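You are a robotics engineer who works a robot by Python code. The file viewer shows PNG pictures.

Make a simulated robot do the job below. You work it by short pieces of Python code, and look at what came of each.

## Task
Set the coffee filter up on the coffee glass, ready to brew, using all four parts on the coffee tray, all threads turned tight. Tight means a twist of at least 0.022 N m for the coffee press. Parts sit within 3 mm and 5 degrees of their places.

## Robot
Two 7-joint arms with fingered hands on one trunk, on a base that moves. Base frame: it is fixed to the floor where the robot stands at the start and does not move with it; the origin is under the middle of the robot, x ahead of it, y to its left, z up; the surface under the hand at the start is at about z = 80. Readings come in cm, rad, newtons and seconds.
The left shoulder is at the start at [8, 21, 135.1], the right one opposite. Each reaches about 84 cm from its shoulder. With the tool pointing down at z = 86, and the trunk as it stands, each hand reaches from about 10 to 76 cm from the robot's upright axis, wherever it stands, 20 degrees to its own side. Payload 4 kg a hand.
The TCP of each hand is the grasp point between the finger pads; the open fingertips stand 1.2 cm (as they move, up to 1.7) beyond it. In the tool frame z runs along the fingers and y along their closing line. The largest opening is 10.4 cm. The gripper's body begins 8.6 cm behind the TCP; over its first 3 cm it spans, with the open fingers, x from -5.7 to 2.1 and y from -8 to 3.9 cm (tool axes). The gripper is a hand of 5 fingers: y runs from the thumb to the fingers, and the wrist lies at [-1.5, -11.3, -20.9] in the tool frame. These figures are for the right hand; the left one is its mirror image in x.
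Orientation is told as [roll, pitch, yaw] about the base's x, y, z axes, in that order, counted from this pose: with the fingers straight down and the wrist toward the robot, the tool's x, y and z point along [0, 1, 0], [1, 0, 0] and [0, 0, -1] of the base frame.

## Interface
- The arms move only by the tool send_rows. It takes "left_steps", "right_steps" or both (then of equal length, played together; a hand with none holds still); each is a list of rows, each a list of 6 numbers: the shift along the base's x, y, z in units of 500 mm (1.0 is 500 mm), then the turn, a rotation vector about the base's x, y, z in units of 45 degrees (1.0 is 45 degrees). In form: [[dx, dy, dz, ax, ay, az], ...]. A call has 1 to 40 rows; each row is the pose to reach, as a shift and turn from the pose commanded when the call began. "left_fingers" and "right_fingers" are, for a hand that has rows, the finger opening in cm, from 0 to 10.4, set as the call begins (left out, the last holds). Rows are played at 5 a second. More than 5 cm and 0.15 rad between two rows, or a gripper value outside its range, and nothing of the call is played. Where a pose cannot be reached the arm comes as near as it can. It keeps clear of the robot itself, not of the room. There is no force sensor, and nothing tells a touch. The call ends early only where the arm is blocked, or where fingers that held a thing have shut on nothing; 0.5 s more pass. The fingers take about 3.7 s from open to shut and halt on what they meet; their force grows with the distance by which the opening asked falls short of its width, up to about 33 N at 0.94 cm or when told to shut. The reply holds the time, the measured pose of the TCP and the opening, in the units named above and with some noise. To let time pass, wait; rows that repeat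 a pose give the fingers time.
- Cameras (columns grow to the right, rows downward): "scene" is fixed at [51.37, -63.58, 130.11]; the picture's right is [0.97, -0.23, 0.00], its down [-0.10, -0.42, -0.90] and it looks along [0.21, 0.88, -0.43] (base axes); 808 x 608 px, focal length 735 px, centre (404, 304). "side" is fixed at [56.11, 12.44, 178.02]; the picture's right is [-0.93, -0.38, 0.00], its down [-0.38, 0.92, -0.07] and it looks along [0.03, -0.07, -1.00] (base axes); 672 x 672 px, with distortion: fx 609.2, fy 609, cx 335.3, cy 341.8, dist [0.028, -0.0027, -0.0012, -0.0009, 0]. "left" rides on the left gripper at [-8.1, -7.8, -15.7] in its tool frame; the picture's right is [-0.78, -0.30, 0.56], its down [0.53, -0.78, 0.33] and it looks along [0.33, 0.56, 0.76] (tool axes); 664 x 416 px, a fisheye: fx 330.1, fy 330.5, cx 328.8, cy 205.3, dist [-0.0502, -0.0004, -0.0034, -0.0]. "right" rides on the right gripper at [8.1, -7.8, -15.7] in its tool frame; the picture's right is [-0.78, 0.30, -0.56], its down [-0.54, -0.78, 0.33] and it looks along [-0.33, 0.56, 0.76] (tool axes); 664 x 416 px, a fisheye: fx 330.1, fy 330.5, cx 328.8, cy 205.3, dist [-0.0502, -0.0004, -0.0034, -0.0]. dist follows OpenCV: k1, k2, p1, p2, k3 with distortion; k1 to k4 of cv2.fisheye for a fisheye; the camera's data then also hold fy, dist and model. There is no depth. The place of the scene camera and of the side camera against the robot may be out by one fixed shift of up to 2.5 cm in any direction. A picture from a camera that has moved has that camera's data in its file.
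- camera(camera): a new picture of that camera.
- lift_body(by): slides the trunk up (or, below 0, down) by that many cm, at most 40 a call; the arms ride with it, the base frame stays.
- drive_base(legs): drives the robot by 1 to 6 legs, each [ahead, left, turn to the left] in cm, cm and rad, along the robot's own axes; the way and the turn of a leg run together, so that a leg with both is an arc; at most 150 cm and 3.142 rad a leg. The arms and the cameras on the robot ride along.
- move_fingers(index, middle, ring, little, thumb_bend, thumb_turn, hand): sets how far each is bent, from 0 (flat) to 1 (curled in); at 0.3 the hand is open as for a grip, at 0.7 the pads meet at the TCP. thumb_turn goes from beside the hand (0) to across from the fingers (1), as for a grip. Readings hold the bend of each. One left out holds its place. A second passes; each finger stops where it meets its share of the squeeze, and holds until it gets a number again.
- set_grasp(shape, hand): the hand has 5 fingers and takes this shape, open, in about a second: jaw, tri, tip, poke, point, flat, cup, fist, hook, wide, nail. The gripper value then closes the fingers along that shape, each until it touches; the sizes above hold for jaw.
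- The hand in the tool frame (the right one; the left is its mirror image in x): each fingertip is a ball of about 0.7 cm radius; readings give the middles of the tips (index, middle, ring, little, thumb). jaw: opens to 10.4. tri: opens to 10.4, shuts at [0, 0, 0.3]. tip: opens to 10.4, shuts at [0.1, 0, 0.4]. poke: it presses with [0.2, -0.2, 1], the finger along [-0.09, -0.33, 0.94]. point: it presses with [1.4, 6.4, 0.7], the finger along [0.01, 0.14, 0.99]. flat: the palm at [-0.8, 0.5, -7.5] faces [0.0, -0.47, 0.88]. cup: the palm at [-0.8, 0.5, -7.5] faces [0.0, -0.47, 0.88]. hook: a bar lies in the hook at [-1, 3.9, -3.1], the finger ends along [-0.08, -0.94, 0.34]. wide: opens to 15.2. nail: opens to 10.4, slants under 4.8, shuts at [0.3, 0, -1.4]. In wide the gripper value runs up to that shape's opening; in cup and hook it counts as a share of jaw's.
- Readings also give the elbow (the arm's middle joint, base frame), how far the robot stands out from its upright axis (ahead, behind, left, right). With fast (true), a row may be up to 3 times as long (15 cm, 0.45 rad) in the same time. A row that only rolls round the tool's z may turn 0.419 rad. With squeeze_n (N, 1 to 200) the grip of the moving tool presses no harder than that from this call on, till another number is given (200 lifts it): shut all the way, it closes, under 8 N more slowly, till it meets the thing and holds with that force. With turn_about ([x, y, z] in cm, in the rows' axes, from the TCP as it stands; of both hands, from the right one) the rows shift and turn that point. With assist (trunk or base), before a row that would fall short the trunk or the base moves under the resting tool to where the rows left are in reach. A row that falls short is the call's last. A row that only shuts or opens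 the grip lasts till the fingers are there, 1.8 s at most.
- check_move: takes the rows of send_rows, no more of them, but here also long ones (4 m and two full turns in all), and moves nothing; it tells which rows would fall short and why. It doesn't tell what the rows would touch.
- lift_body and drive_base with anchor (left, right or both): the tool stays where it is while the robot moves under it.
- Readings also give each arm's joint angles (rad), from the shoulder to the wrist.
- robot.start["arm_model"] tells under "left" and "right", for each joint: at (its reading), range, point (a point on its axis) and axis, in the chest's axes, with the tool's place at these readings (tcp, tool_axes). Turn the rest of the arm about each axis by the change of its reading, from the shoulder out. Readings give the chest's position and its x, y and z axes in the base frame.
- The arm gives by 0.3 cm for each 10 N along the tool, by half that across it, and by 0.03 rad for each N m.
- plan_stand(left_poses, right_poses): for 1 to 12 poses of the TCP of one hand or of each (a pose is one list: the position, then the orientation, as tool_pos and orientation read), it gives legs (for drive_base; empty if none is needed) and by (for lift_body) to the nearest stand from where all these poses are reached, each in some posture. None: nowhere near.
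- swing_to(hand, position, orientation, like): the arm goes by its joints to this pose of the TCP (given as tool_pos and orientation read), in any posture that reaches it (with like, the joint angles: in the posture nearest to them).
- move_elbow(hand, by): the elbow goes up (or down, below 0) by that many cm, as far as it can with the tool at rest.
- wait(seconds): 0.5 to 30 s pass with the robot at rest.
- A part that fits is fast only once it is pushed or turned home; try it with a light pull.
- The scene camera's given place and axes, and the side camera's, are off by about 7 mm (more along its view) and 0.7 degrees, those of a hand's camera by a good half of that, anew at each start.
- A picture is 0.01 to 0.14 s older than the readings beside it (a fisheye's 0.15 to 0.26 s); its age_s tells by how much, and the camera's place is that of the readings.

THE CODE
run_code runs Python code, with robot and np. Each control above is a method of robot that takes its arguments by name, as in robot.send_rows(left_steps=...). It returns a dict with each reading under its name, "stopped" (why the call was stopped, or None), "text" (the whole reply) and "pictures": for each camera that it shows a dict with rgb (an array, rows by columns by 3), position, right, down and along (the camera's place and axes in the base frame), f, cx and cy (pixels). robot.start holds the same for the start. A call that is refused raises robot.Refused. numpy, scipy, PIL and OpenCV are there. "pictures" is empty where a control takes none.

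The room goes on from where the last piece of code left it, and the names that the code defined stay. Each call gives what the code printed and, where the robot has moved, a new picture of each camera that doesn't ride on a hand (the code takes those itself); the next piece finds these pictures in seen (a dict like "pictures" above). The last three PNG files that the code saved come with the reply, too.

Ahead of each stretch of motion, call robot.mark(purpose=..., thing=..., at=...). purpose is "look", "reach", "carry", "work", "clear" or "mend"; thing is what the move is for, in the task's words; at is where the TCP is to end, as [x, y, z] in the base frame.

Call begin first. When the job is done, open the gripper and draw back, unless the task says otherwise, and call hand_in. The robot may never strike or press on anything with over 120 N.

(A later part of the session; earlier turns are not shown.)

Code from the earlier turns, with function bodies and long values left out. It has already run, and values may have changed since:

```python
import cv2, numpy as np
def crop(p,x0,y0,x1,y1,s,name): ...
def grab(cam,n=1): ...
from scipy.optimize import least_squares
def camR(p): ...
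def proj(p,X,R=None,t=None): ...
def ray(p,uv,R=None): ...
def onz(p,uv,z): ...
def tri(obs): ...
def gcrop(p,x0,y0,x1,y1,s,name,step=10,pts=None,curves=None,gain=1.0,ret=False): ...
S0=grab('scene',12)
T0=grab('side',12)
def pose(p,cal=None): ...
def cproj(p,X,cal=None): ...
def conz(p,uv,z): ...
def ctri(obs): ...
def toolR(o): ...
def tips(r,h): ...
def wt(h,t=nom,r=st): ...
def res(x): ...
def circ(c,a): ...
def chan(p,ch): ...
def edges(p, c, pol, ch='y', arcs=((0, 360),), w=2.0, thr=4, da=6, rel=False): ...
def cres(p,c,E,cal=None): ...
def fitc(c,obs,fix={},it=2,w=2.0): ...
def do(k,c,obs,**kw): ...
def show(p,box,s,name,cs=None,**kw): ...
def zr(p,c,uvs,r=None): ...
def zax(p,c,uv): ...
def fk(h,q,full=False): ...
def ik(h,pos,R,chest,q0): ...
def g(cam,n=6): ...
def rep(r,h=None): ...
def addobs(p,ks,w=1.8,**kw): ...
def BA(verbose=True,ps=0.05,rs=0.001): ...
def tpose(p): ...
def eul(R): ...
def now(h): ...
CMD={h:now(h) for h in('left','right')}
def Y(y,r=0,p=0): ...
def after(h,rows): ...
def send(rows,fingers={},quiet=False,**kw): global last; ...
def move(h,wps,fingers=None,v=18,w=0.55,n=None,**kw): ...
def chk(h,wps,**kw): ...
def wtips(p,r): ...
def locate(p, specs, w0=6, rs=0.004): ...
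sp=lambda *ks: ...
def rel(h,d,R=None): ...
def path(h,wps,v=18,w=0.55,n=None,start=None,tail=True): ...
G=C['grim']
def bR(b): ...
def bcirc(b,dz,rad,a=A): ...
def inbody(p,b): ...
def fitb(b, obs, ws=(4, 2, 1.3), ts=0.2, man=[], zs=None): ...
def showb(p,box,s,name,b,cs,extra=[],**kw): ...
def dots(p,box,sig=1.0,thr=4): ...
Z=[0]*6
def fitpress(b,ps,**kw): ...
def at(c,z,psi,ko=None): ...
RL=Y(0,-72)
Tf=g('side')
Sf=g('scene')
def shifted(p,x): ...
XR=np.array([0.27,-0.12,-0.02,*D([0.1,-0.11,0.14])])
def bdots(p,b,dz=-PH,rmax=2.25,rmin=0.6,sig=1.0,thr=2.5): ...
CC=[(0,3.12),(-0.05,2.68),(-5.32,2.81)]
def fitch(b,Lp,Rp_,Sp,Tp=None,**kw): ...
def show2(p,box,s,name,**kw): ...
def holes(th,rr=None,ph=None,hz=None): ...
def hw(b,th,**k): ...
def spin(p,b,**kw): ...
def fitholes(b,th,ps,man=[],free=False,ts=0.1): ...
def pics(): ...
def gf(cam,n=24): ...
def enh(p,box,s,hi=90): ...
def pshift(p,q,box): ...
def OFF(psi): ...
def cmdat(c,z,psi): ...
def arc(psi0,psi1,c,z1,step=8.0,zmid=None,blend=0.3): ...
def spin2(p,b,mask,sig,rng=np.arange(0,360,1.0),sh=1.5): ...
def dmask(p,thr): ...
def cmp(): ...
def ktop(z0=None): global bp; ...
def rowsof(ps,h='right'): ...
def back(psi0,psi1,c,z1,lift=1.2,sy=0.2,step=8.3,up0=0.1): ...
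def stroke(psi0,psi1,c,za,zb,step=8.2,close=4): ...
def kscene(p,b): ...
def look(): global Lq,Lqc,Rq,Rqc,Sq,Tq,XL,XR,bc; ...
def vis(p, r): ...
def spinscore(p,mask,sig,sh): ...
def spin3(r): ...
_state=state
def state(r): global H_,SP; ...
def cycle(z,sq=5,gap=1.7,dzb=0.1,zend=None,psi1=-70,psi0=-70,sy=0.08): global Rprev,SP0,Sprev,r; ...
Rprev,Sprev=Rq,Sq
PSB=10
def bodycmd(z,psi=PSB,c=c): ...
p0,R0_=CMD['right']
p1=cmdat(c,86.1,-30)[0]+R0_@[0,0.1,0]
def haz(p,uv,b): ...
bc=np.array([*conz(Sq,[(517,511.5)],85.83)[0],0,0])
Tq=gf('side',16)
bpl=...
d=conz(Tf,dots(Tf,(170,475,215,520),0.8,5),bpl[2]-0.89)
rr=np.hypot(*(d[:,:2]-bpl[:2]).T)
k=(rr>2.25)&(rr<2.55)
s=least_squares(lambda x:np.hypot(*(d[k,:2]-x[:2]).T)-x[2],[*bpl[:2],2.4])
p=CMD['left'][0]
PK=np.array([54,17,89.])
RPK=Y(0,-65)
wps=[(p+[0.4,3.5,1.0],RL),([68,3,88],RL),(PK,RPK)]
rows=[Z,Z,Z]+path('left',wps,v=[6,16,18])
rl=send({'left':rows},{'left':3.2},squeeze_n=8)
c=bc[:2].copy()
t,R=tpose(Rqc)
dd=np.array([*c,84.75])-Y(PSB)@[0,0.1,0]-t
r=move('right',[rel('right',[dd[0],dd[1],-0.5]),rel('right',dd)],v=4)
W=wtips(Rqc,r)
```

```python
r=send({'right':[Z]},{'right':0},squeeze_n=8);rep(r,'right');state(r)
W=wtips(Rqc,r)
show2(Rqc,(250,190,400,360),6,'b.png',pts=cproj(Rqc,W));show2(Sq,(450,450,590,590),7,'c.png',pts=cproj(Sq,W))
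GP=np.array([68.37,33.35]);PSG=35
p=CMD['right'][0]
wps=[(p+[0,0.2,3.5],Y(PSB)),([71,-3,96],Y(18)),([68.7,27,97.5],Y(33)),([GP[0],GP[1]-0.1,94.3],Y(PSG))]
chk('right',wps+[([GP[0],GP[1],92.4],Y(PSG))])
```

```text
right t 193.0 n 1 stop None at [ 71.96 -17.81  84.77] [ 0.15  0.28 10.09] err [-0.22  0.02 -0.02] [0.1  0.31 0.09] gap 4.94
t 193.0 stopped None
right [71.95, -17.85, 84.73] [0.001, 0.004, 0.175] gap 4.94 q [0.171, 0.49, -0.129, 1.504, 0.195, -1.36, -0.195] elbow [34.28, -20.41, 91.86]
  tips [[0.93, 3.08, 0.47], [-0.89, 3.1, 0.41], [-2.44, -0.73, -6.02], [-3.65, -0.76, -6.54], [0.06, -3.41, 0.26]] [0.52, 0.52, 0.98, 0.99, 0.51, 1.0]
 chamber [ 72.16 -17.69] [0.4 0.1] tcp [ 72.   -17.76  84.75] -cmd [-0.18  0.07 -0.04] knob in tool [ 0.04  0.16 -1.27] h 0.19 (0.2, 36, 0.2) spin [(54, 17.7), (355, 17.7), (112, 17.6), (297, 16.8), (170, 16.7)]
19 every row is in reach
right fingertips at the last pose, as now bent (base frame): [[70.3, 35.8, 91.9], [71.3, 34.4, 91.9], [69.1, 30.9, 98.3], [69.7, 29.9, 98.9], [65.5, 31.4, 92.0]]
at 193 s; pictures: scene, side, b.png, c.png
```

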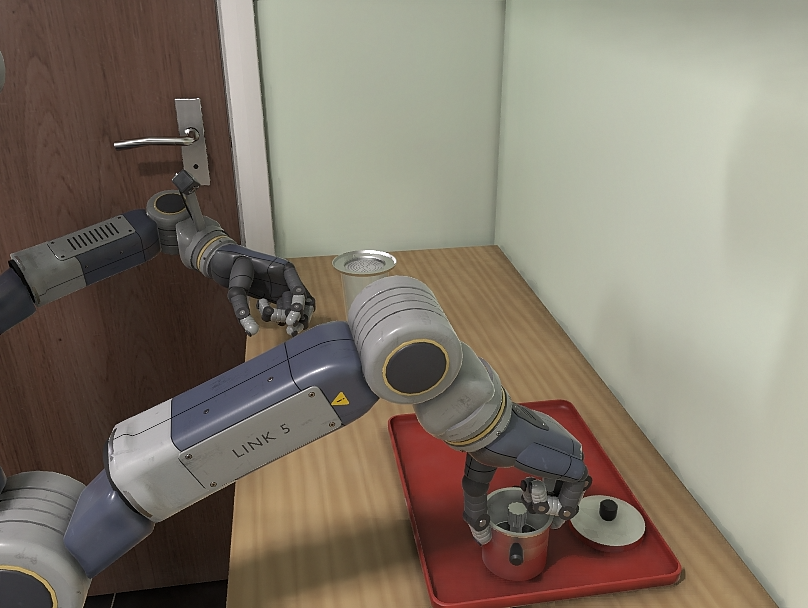

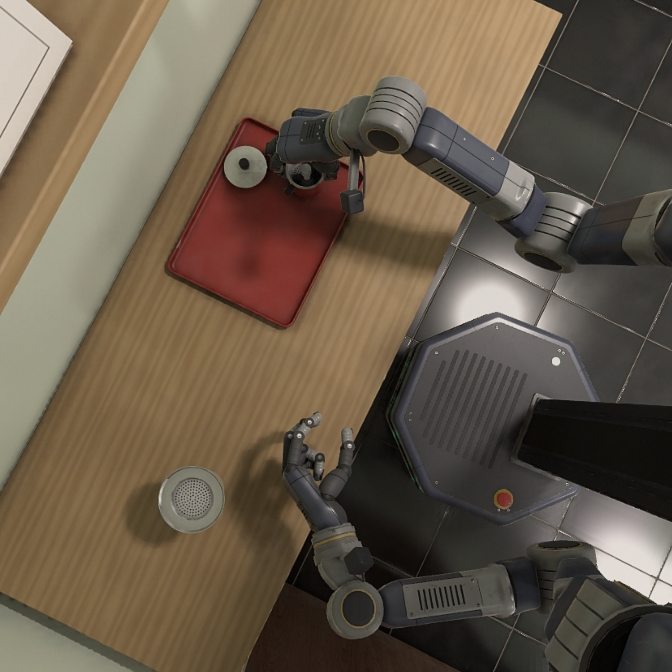

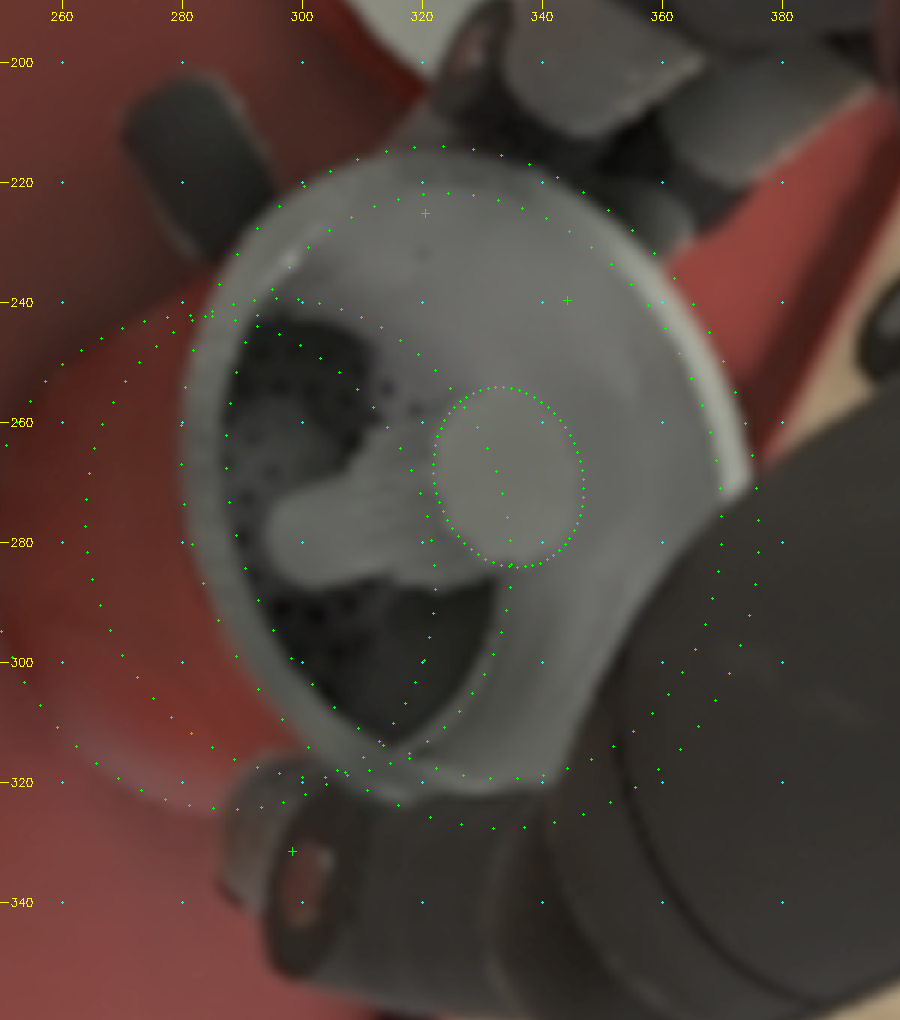

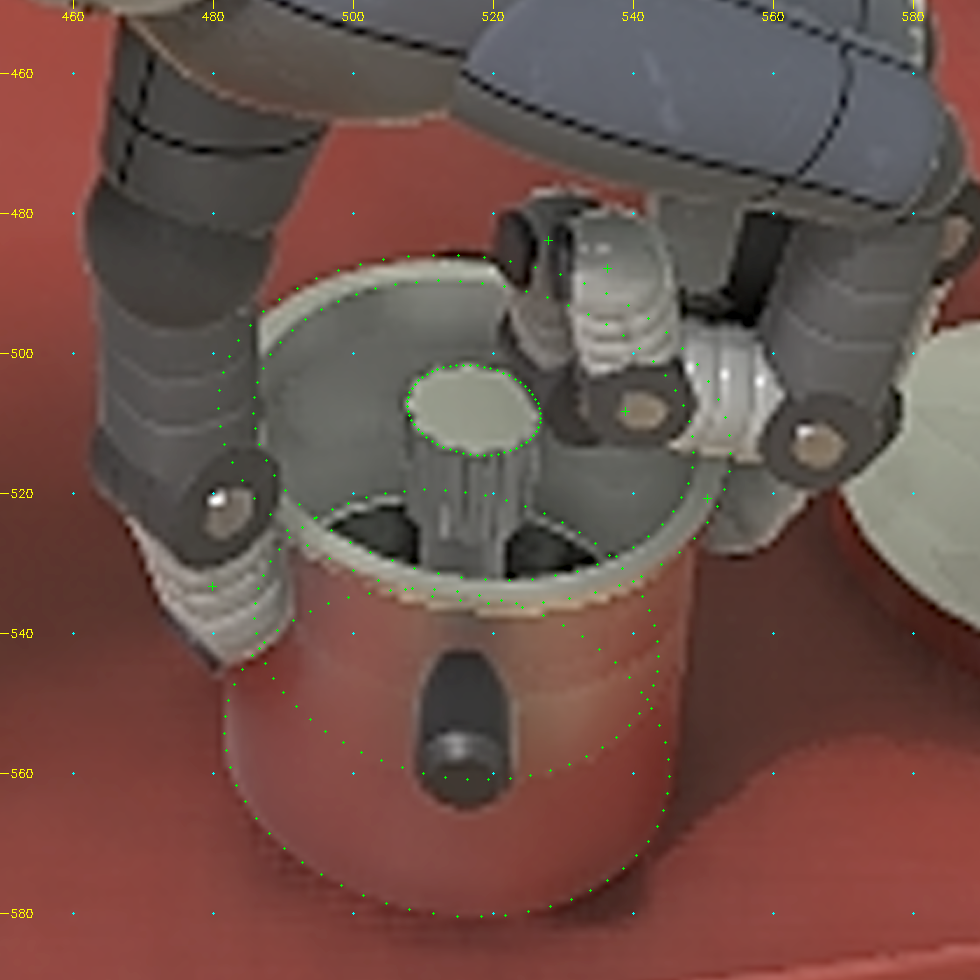

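```python
Rgrip=Rq;t,R=tpose(Rqc);cin=R.T@(bc[:3]-t);print('rim in tool',cin)
robot.mark(purpose='carry',thing='filter chamber onto the filter plate',at=[GP[0],GP[1],92.6])
r=move('right',wps,v=[8,17,17,9]);rep(r,'right')
Rq=gf('right');Sq=gf('scene',16);Tq=gf('side',16)
t,R=tpose(Rq);bc=np.array([*(t+R@cin),0,0]);bp=bc+[0,0,0.2,0,0]
PLT=np.array([68.37,33.35,89.25,4.68])
def show3(p,box,s,name,**kw): return showb(p,box,s,name,bc,CC+[(0.2,0.8)],[PLT],**kw)
show3(Rq,(190,190,400,380),5,'a.png',gain=1.3);show3(Sq,(320,195,410,285),11,'b.png',step=10);show3(Tq,(140,455,240,555),9,'c.png',step=10)
```

```text
rim in tool [ 0.04679311  0.16132146 -1.07833055]
right t 198.6 n 22 stop None at [68.3  33.24 94.38] [ 0.08  0.11 35.13] err [-0.07 -0.01  0.08] [0.   0.13 0.13] gap 4.93
t 198.6 stopped None
right [68.39, 33.27, 94.31] [0.002, 0.001, 0.611] gap 4.93 q [-0.784, 1.285, -0.346, 0.468, 0.122, -1.112, 0.356] elbow [42.92, 1.3, 108.78]
  tips [[0.93, 3.08, 0.47], [-0.89, 3.1, 0.41], [-2.48, -0.39, -6.6], [-3.71, -0.51, -7.06], [0.04, -3.47, 0.27]] [0.52, 0.52, 1.0, 1.0, 0.51, 1.0]
at 199 s; pictures: scene, side, a.png, b.png, c.png
```

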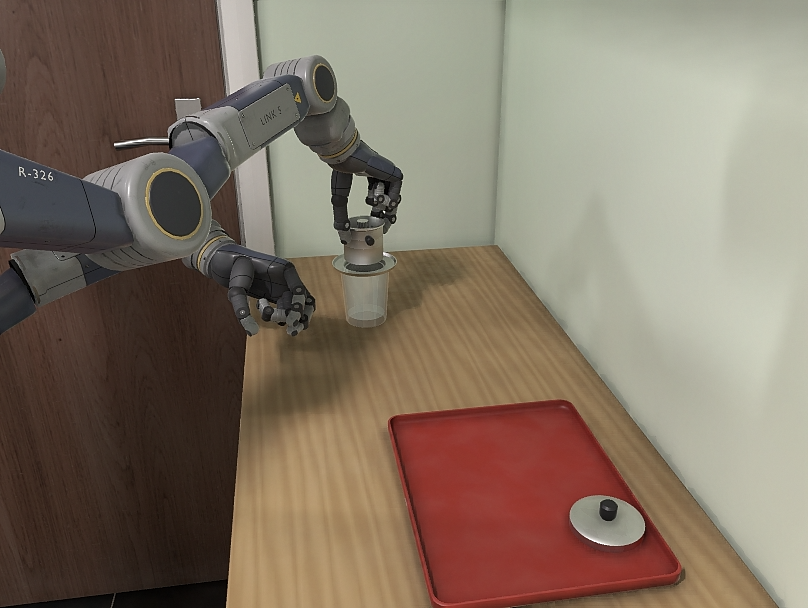

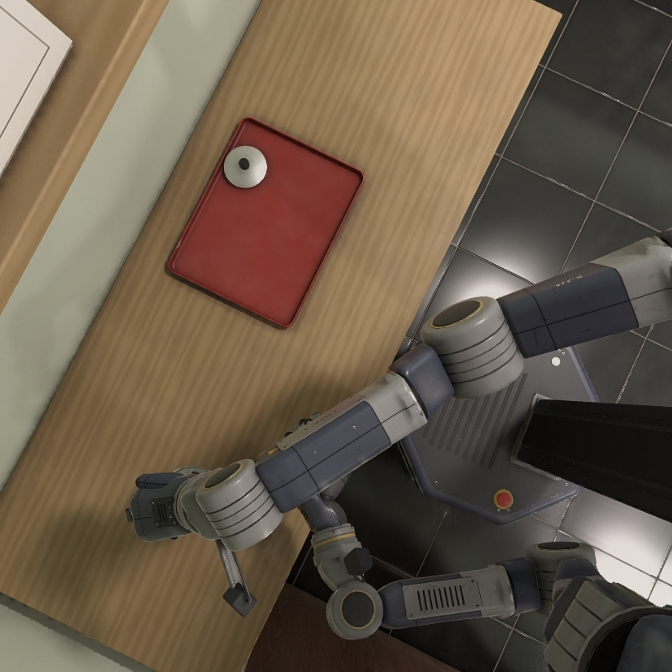

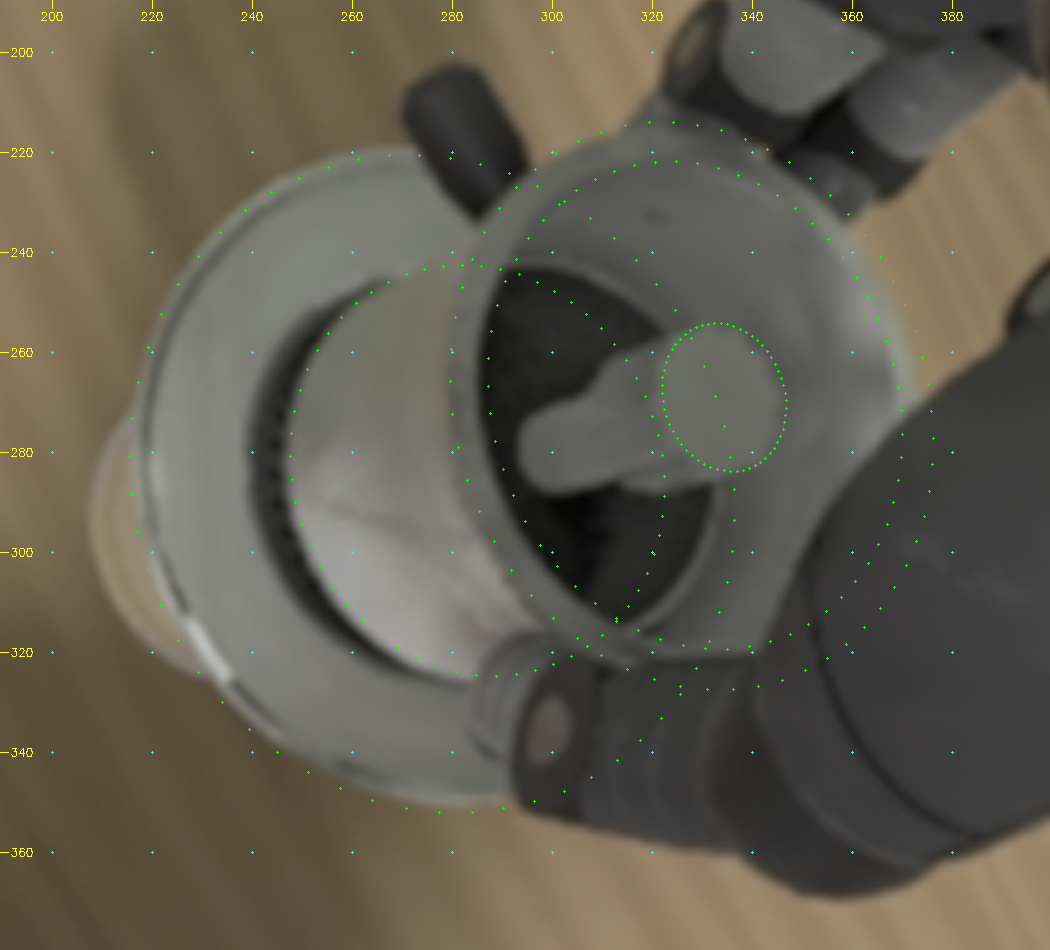

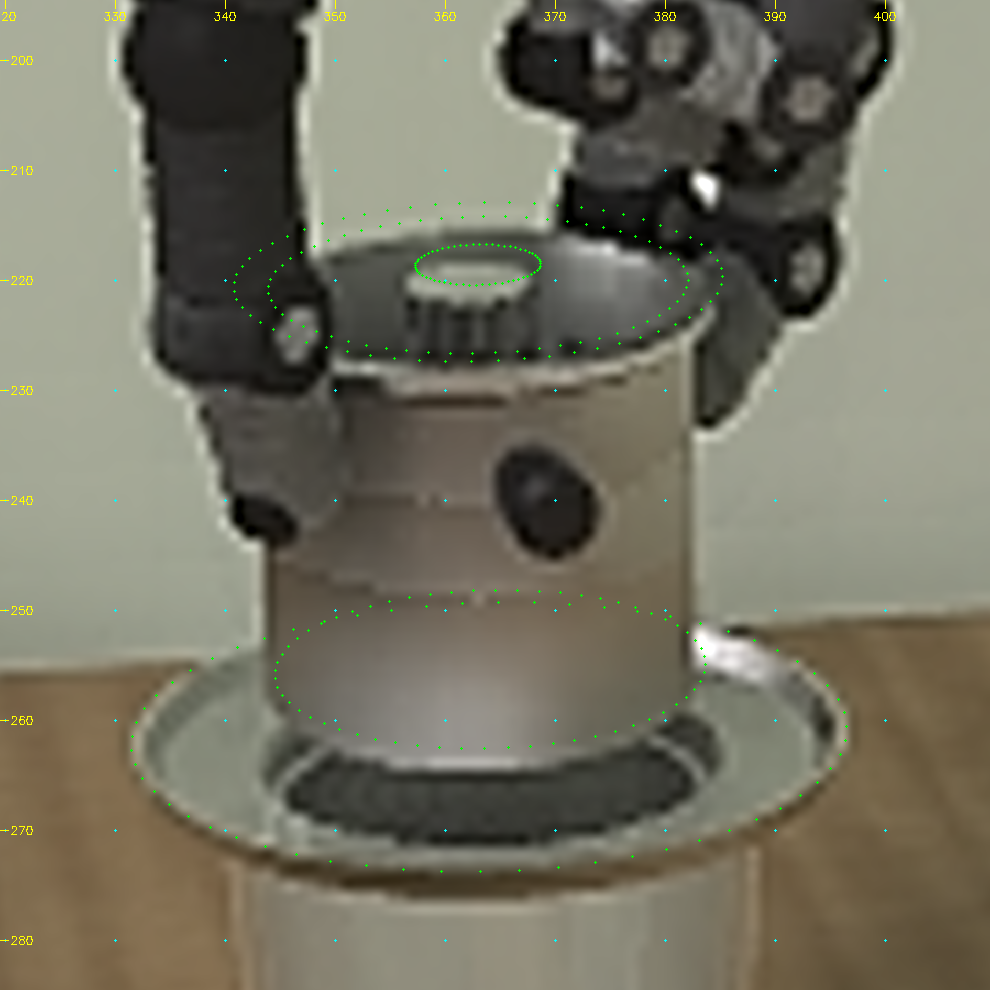

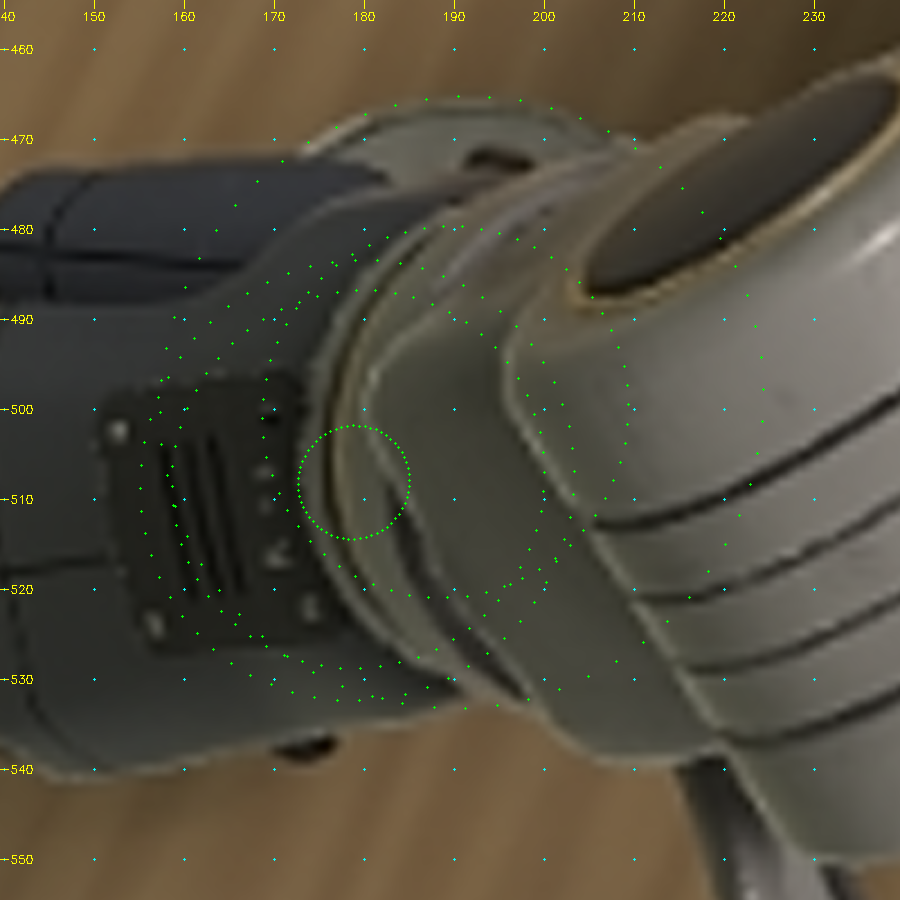

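```python
def overglass():
    global Rqc,bc,XR
    XR,Rqc=locate(Rq,[(PLT,1,dict(ch='br',da=2,thr=2.5))],5,rs=0.002)
    t,R=tpose(Rqc);b=np.array([*(t+R@cin),0,0])
    bc=fitb(b,[(Rqc,0,3.12,1,dict(ch='br',da=3,thr=3)),(Rqc,-0.05,2.68,-1,dict(da=3,rel=True,arcs=((-50,70),))),(Rqc,-5.32,2.81,1,dict(da=3,rel=True,arcs=((-70,70),))),
      (Sq,-5.32,2.81,1,dict(da=6,rel=True,arcs=((-50,50),))),(Sq,-0.05,2.68,-1,dict(da=6,rel=True,arcs=((-40,60),))),(Sq,0.2,0.8,1,dict(da=20))],ws=(2,1.5,1.3),ts=0.02)
    print('tcp',t.round(2),'-cmd',(t-CMD['right'][0]).round(2),'bottom',bcirc(bc,-5.32,0)[0].round(2))
    show3(Rqc,(190,190,400,380),5,'a.png',gain=1.3);show3(Sq,(320,195,410,285),11,'b.png',step=10)
overglass()
```

```text
shift [-0.09 -0.08 -0.03] turn [-0. -0.  0.] [(88, np.float64(0.2))]
body [68.3  33.28 95.25] tilt [-0.4  0.1] [(28, 0.26), (37, 0.14), (47, 0.1), (17, 0.3), (17, 0.4), (18, 0.11)]
tcp [68.21 33.15 94.36] -cmd [-0.16 -0.1   0.06] bottom [68.29 33.24 89.93]
at 199 s; pictures: a.png, b.png
```

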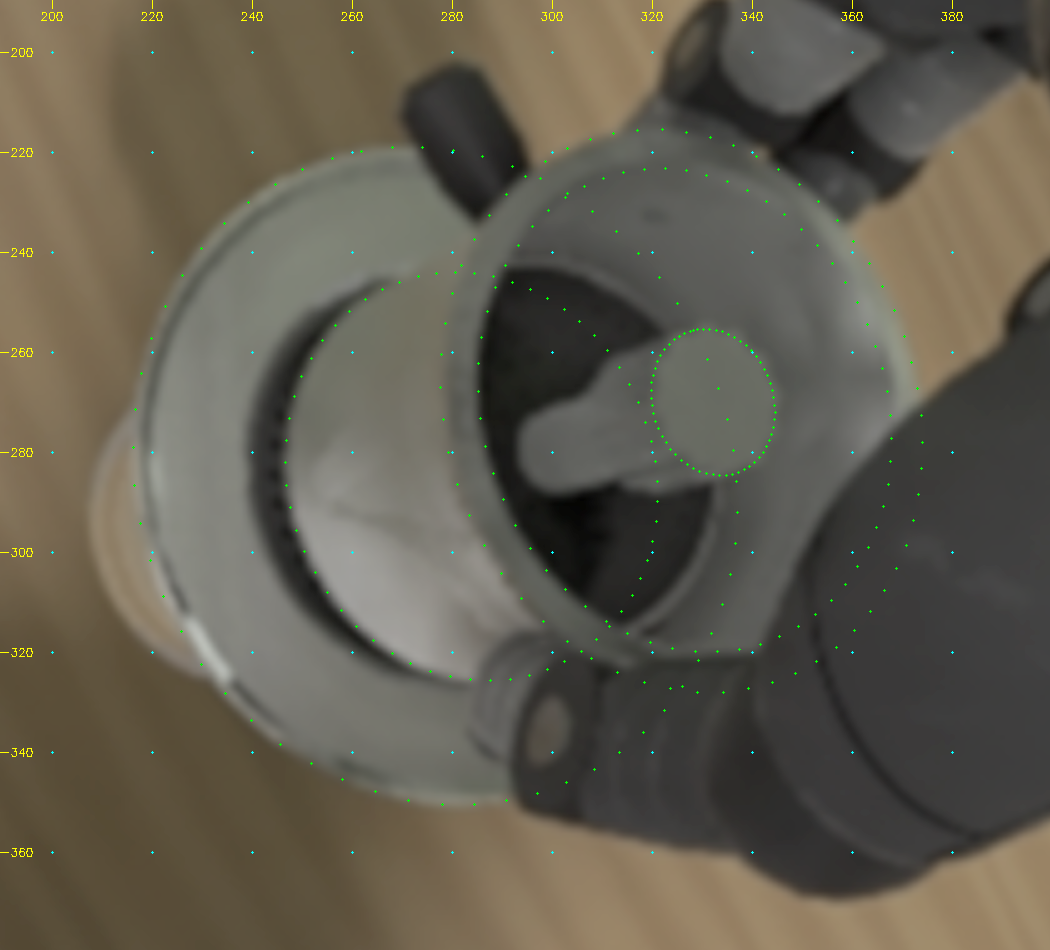

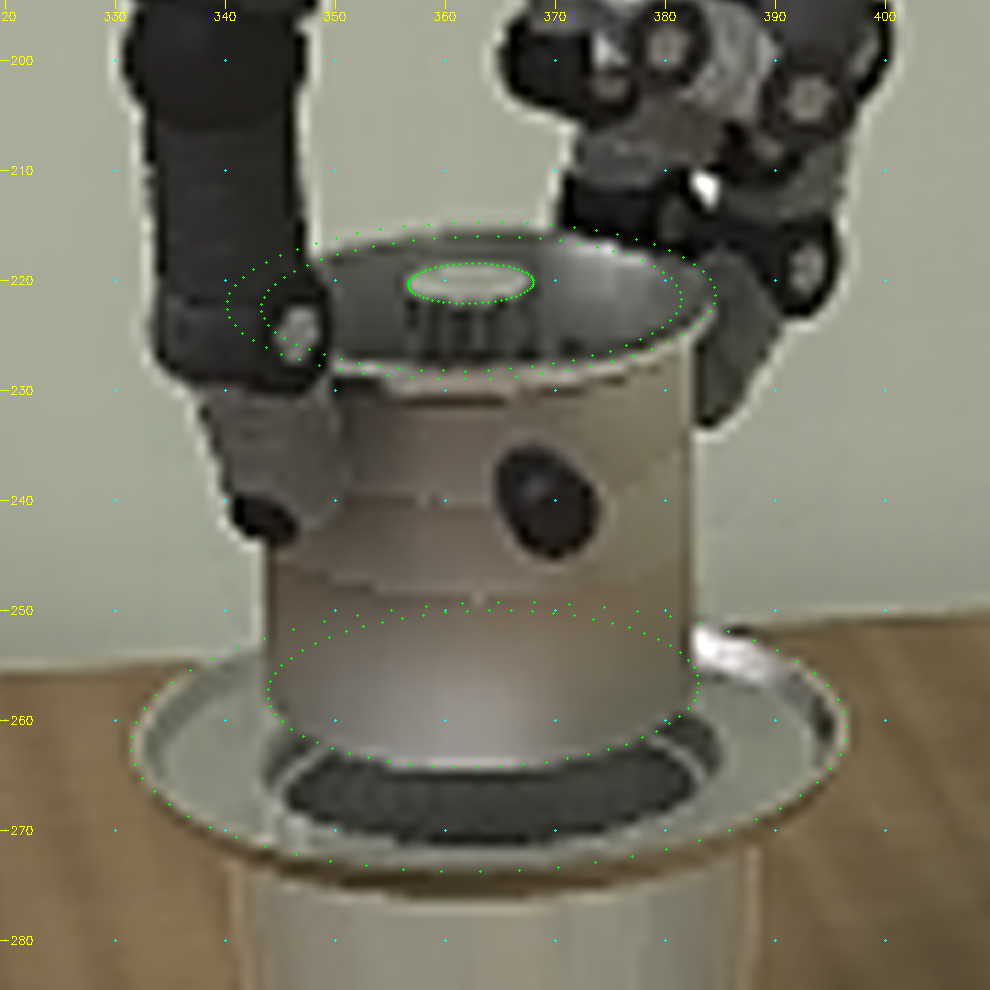

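```python
cin=tpose(Rqc)[1].T@(bc[:3]-tpose(Rqc)[0])
r=move('right',[rel('right',[0.16,0.15,-1.0])],v=2.5)
Rq=gf('right');Sq=gf('scene',16);overglass()
```

```text
right t 199.8 n 5 stop None at [68.33 33.51 93.16] [ 0.06  0.12 35.1 ] err [-0.2   0.11 -0.14] [-0.02  0.13  0.1 ] gap 4.87
shift [-0.16 -0.21  0.23] turn [-0. -0. -0.] [(86, np.float64(0.15))]
body [68.3  33.41 94.2 ] tilt [-0.8 -0.3] [(20, 0.19), (36, 0.1), (47, 0.21), (14, 0.71), (14, 0.3), (18, 0.25)]
tcp [68.17 33.3  93.38] -cmd [-0.36 -0.1   0.08] bottom [68.33 33.33 88.88]
at 200 s; pictures: scene, side, a.png, b.png
```

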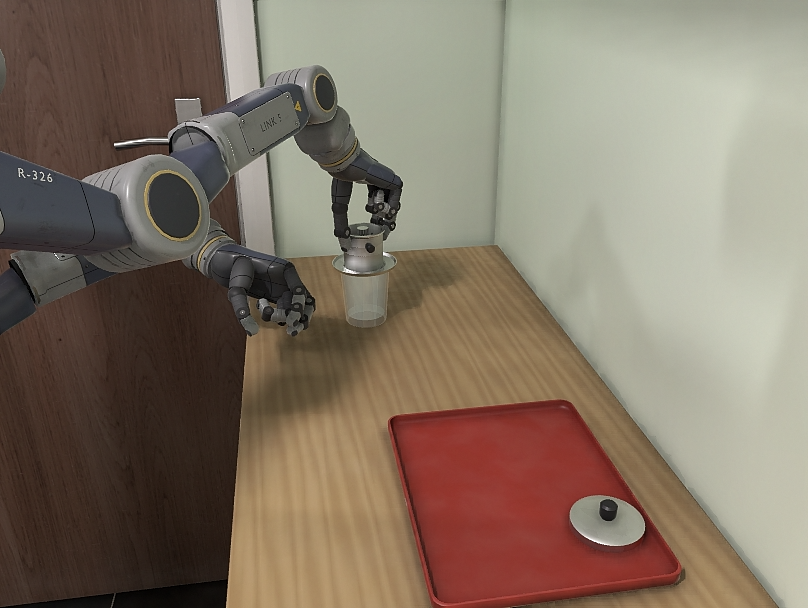

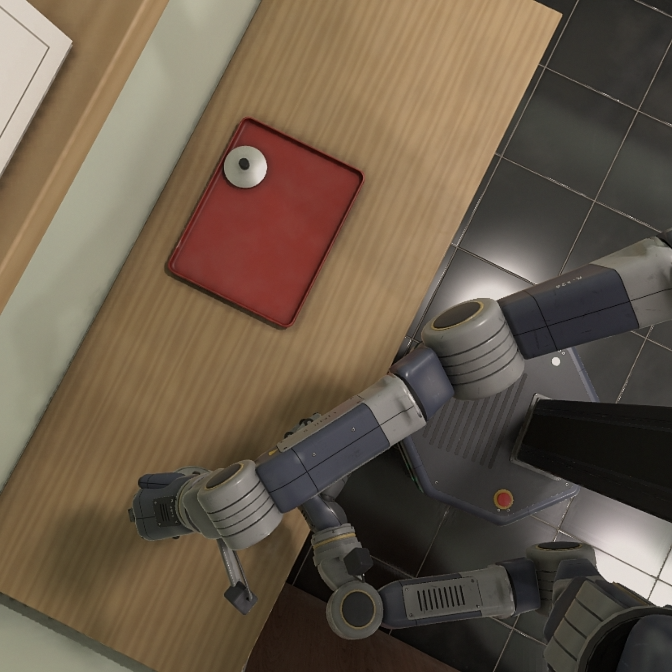

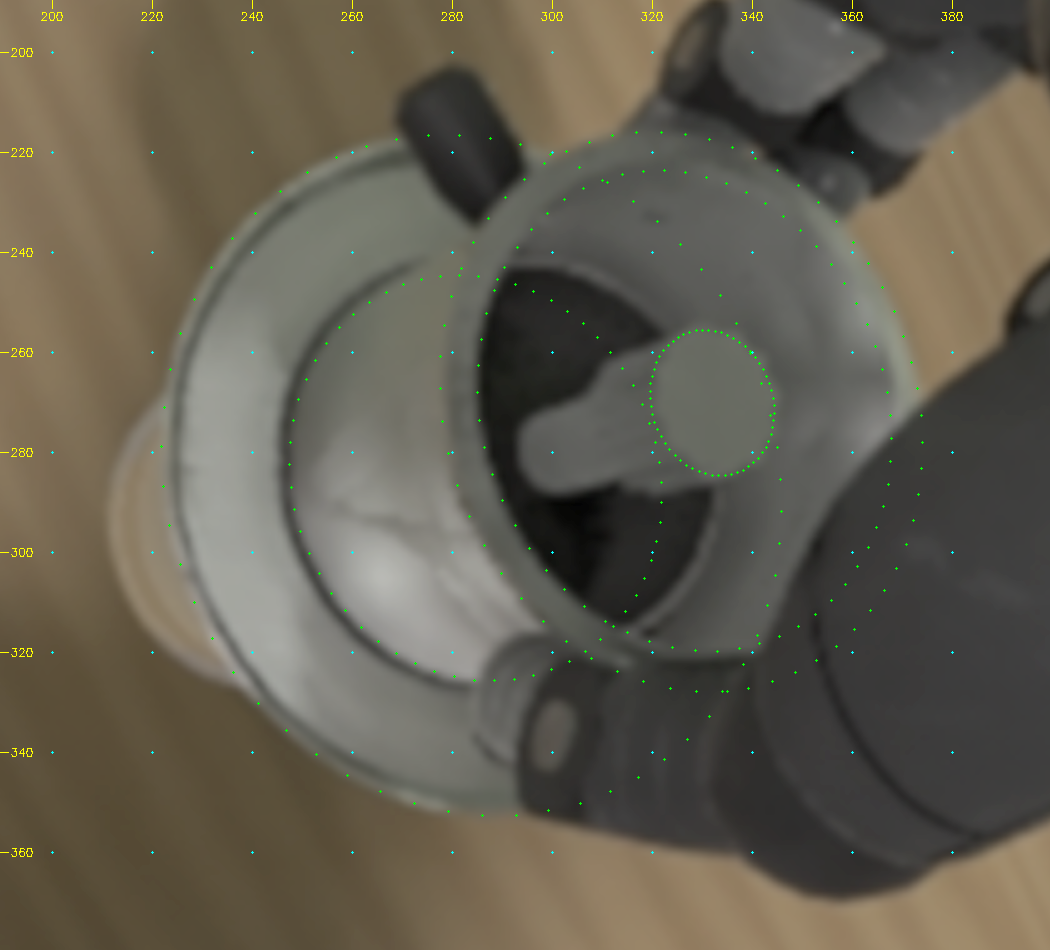

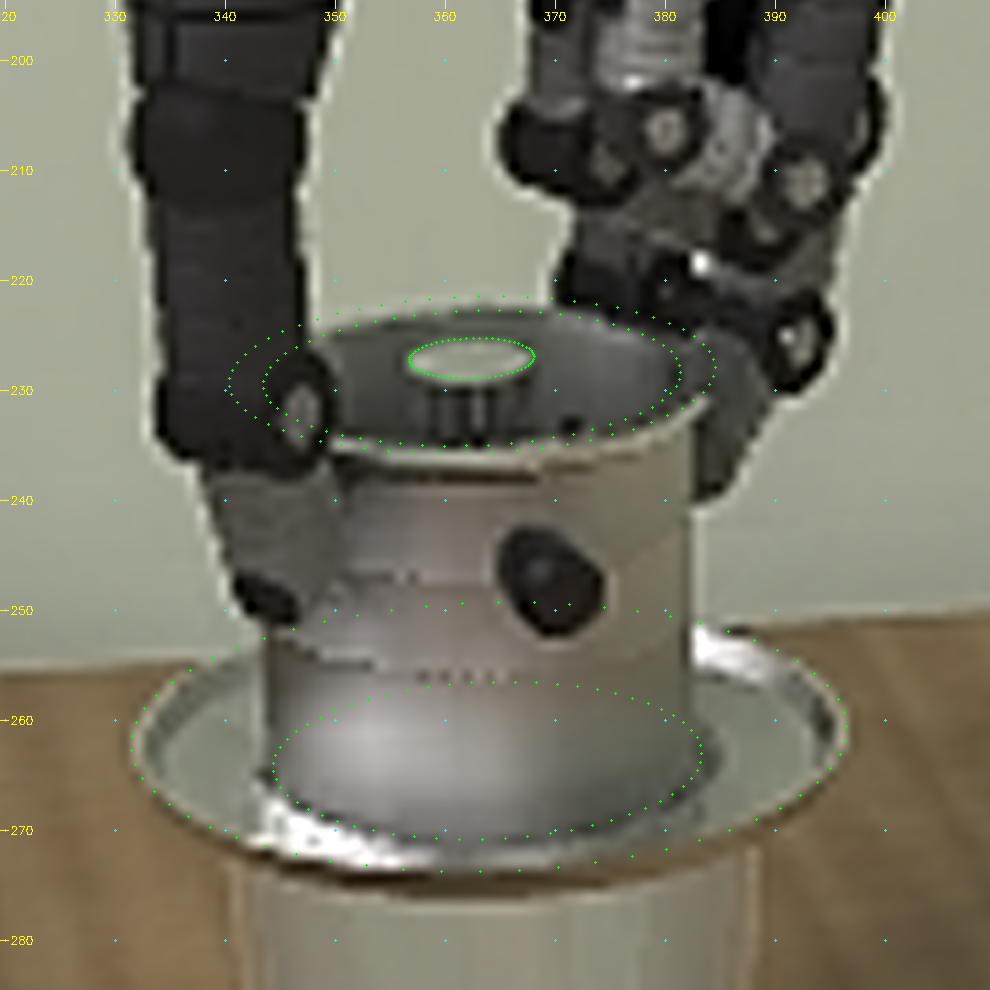

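```python
r=move('right',[rel('right',[0.09,0.0,-0.2]),rel('right',[0.1,0.0,-0.56])],v=1.5)
Rq=gf('right');Sq=gf('scene',16);overglass()
```

```text
right t 200.6 n 4 stop None at [68.41 33.37 92.76] [ 0.18 -0.02 35.13] err [-0.22 -0.03  0.02] [0.16 0.09 0.13] gap 4.87
shift [-0.09 -0.06  0.1 ] turn [-0. -0.  0.] [(90, np.float64(0.2))]
body [68.45 33.41 93.74] tilt [-0.8 -0.5] [(19, 0.19), (36, 0.11), (40, 0.19), (17, 0.18), (17, 0.51), (18, 0.31)]
tcp [68.33 33.31 92.86] -cmd [-0.3  -0.09  0.12] bottom [68.49 33.33 88.42]
at 201 s; pictures: scene, side, a.png, b.png
```

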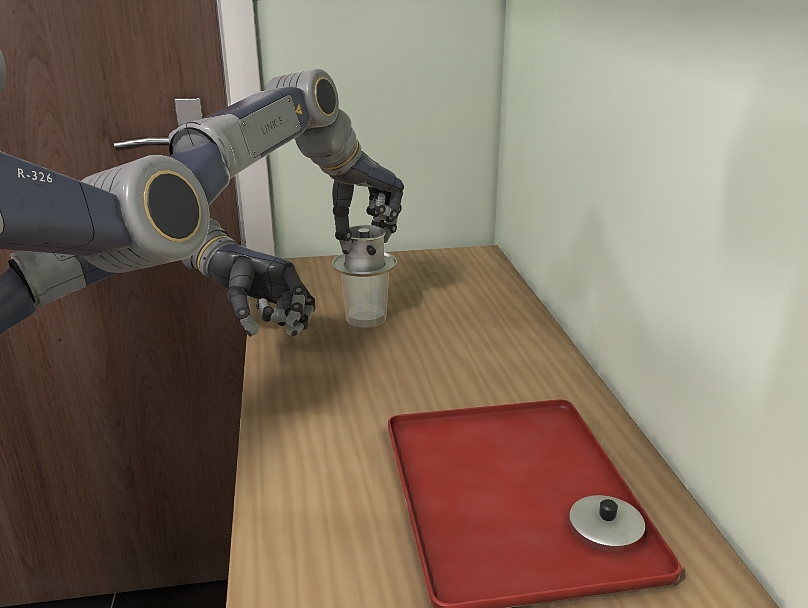

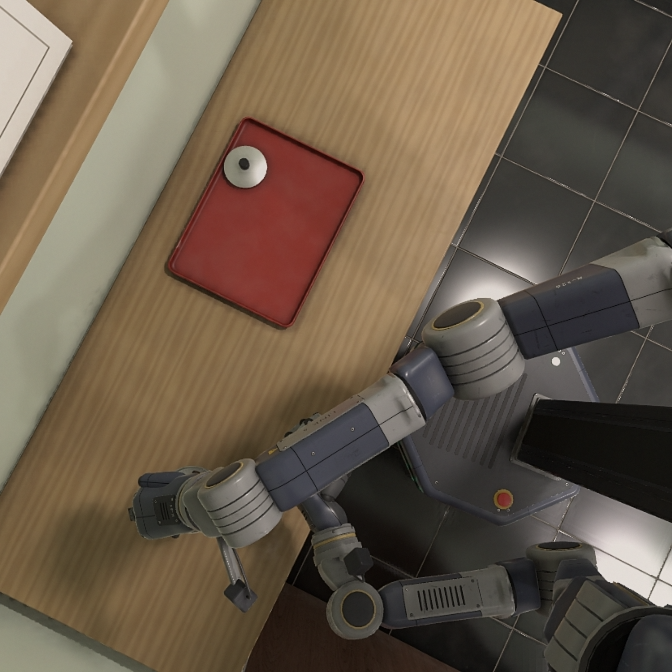

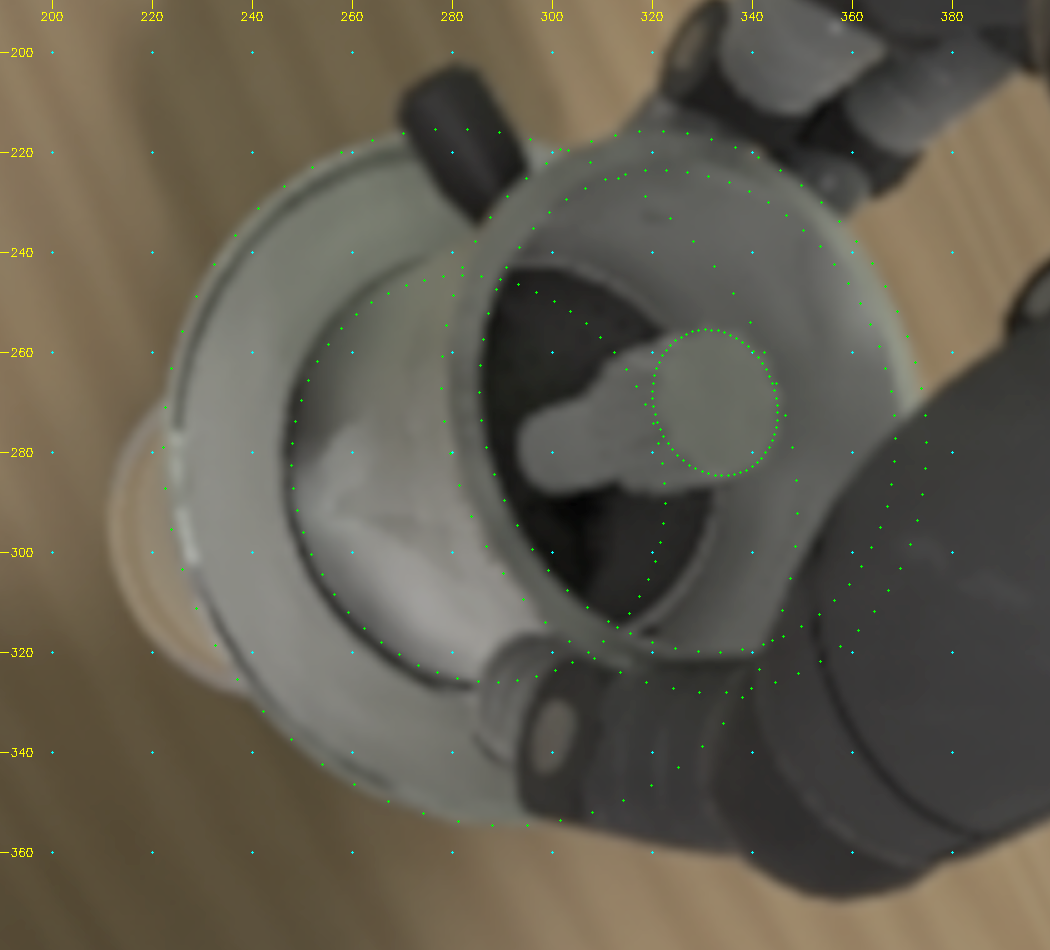

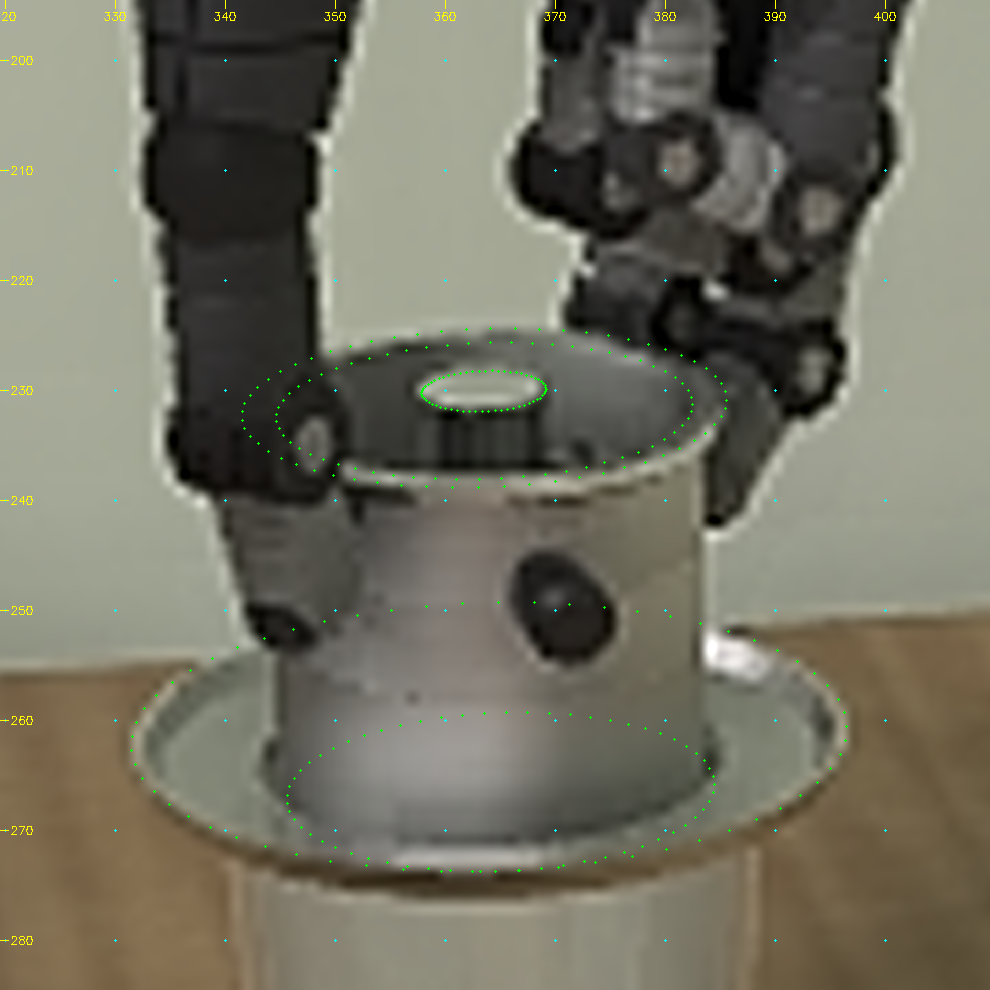

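```python
robot.mark(purpose='clear',thing='filter chamber',at=[68.5,33.3,97])
r=send({'right':[Z]},{'right':7.8});rep(r,'right')
Rq=gf('right');Sq=gf('scene',16);overglass()
```

```text
right t 202.1 n 1 stop None at [68.48 33.4  92.73] [ 0.07  0.1  35.14] err [-0.15 -0.   -0.01] [0.   0.13 0.14] gap 7.91
t 202.1 stopped None
right [68.46, 33.41, 92.6] [0.002, 0.002, 0.613] gap 7.91 q [-0.791, 1.276, -0.347, 0.426, 0.119, -1.065, 0.361] elbow [42.52, 1.63, 108.78]
  tips [[0.92, 4.61, 0.43], [-0.81, 4.58, 0.34], [-2.47, -0.63, -5.81], [-3.72, -0.75, -6.29], [0.02, -4.7, 0.28]] [0.4, 0.4, 0.97, 0.97, 0.39, 0.99]
shift [-0.15 -0.11 -0.07] turn [ 0.   -0.01  0.  ] [(78, np.float64(0.13))]
body [68.44 33.42 93.7 ] tilt [-0.7 -0.6] [(30, 0.24), (40, 0.13), (32, 0.31), (17, 0.32), (17, 0.63), (18, 0.51)]
tcp [68.33 33.29 92.65] -cmd [-0.3  -0.11 -0.09] bottom [68.49 33.35 88.38]
at 202 s; pictures: scene, side, a.png, b.png
```

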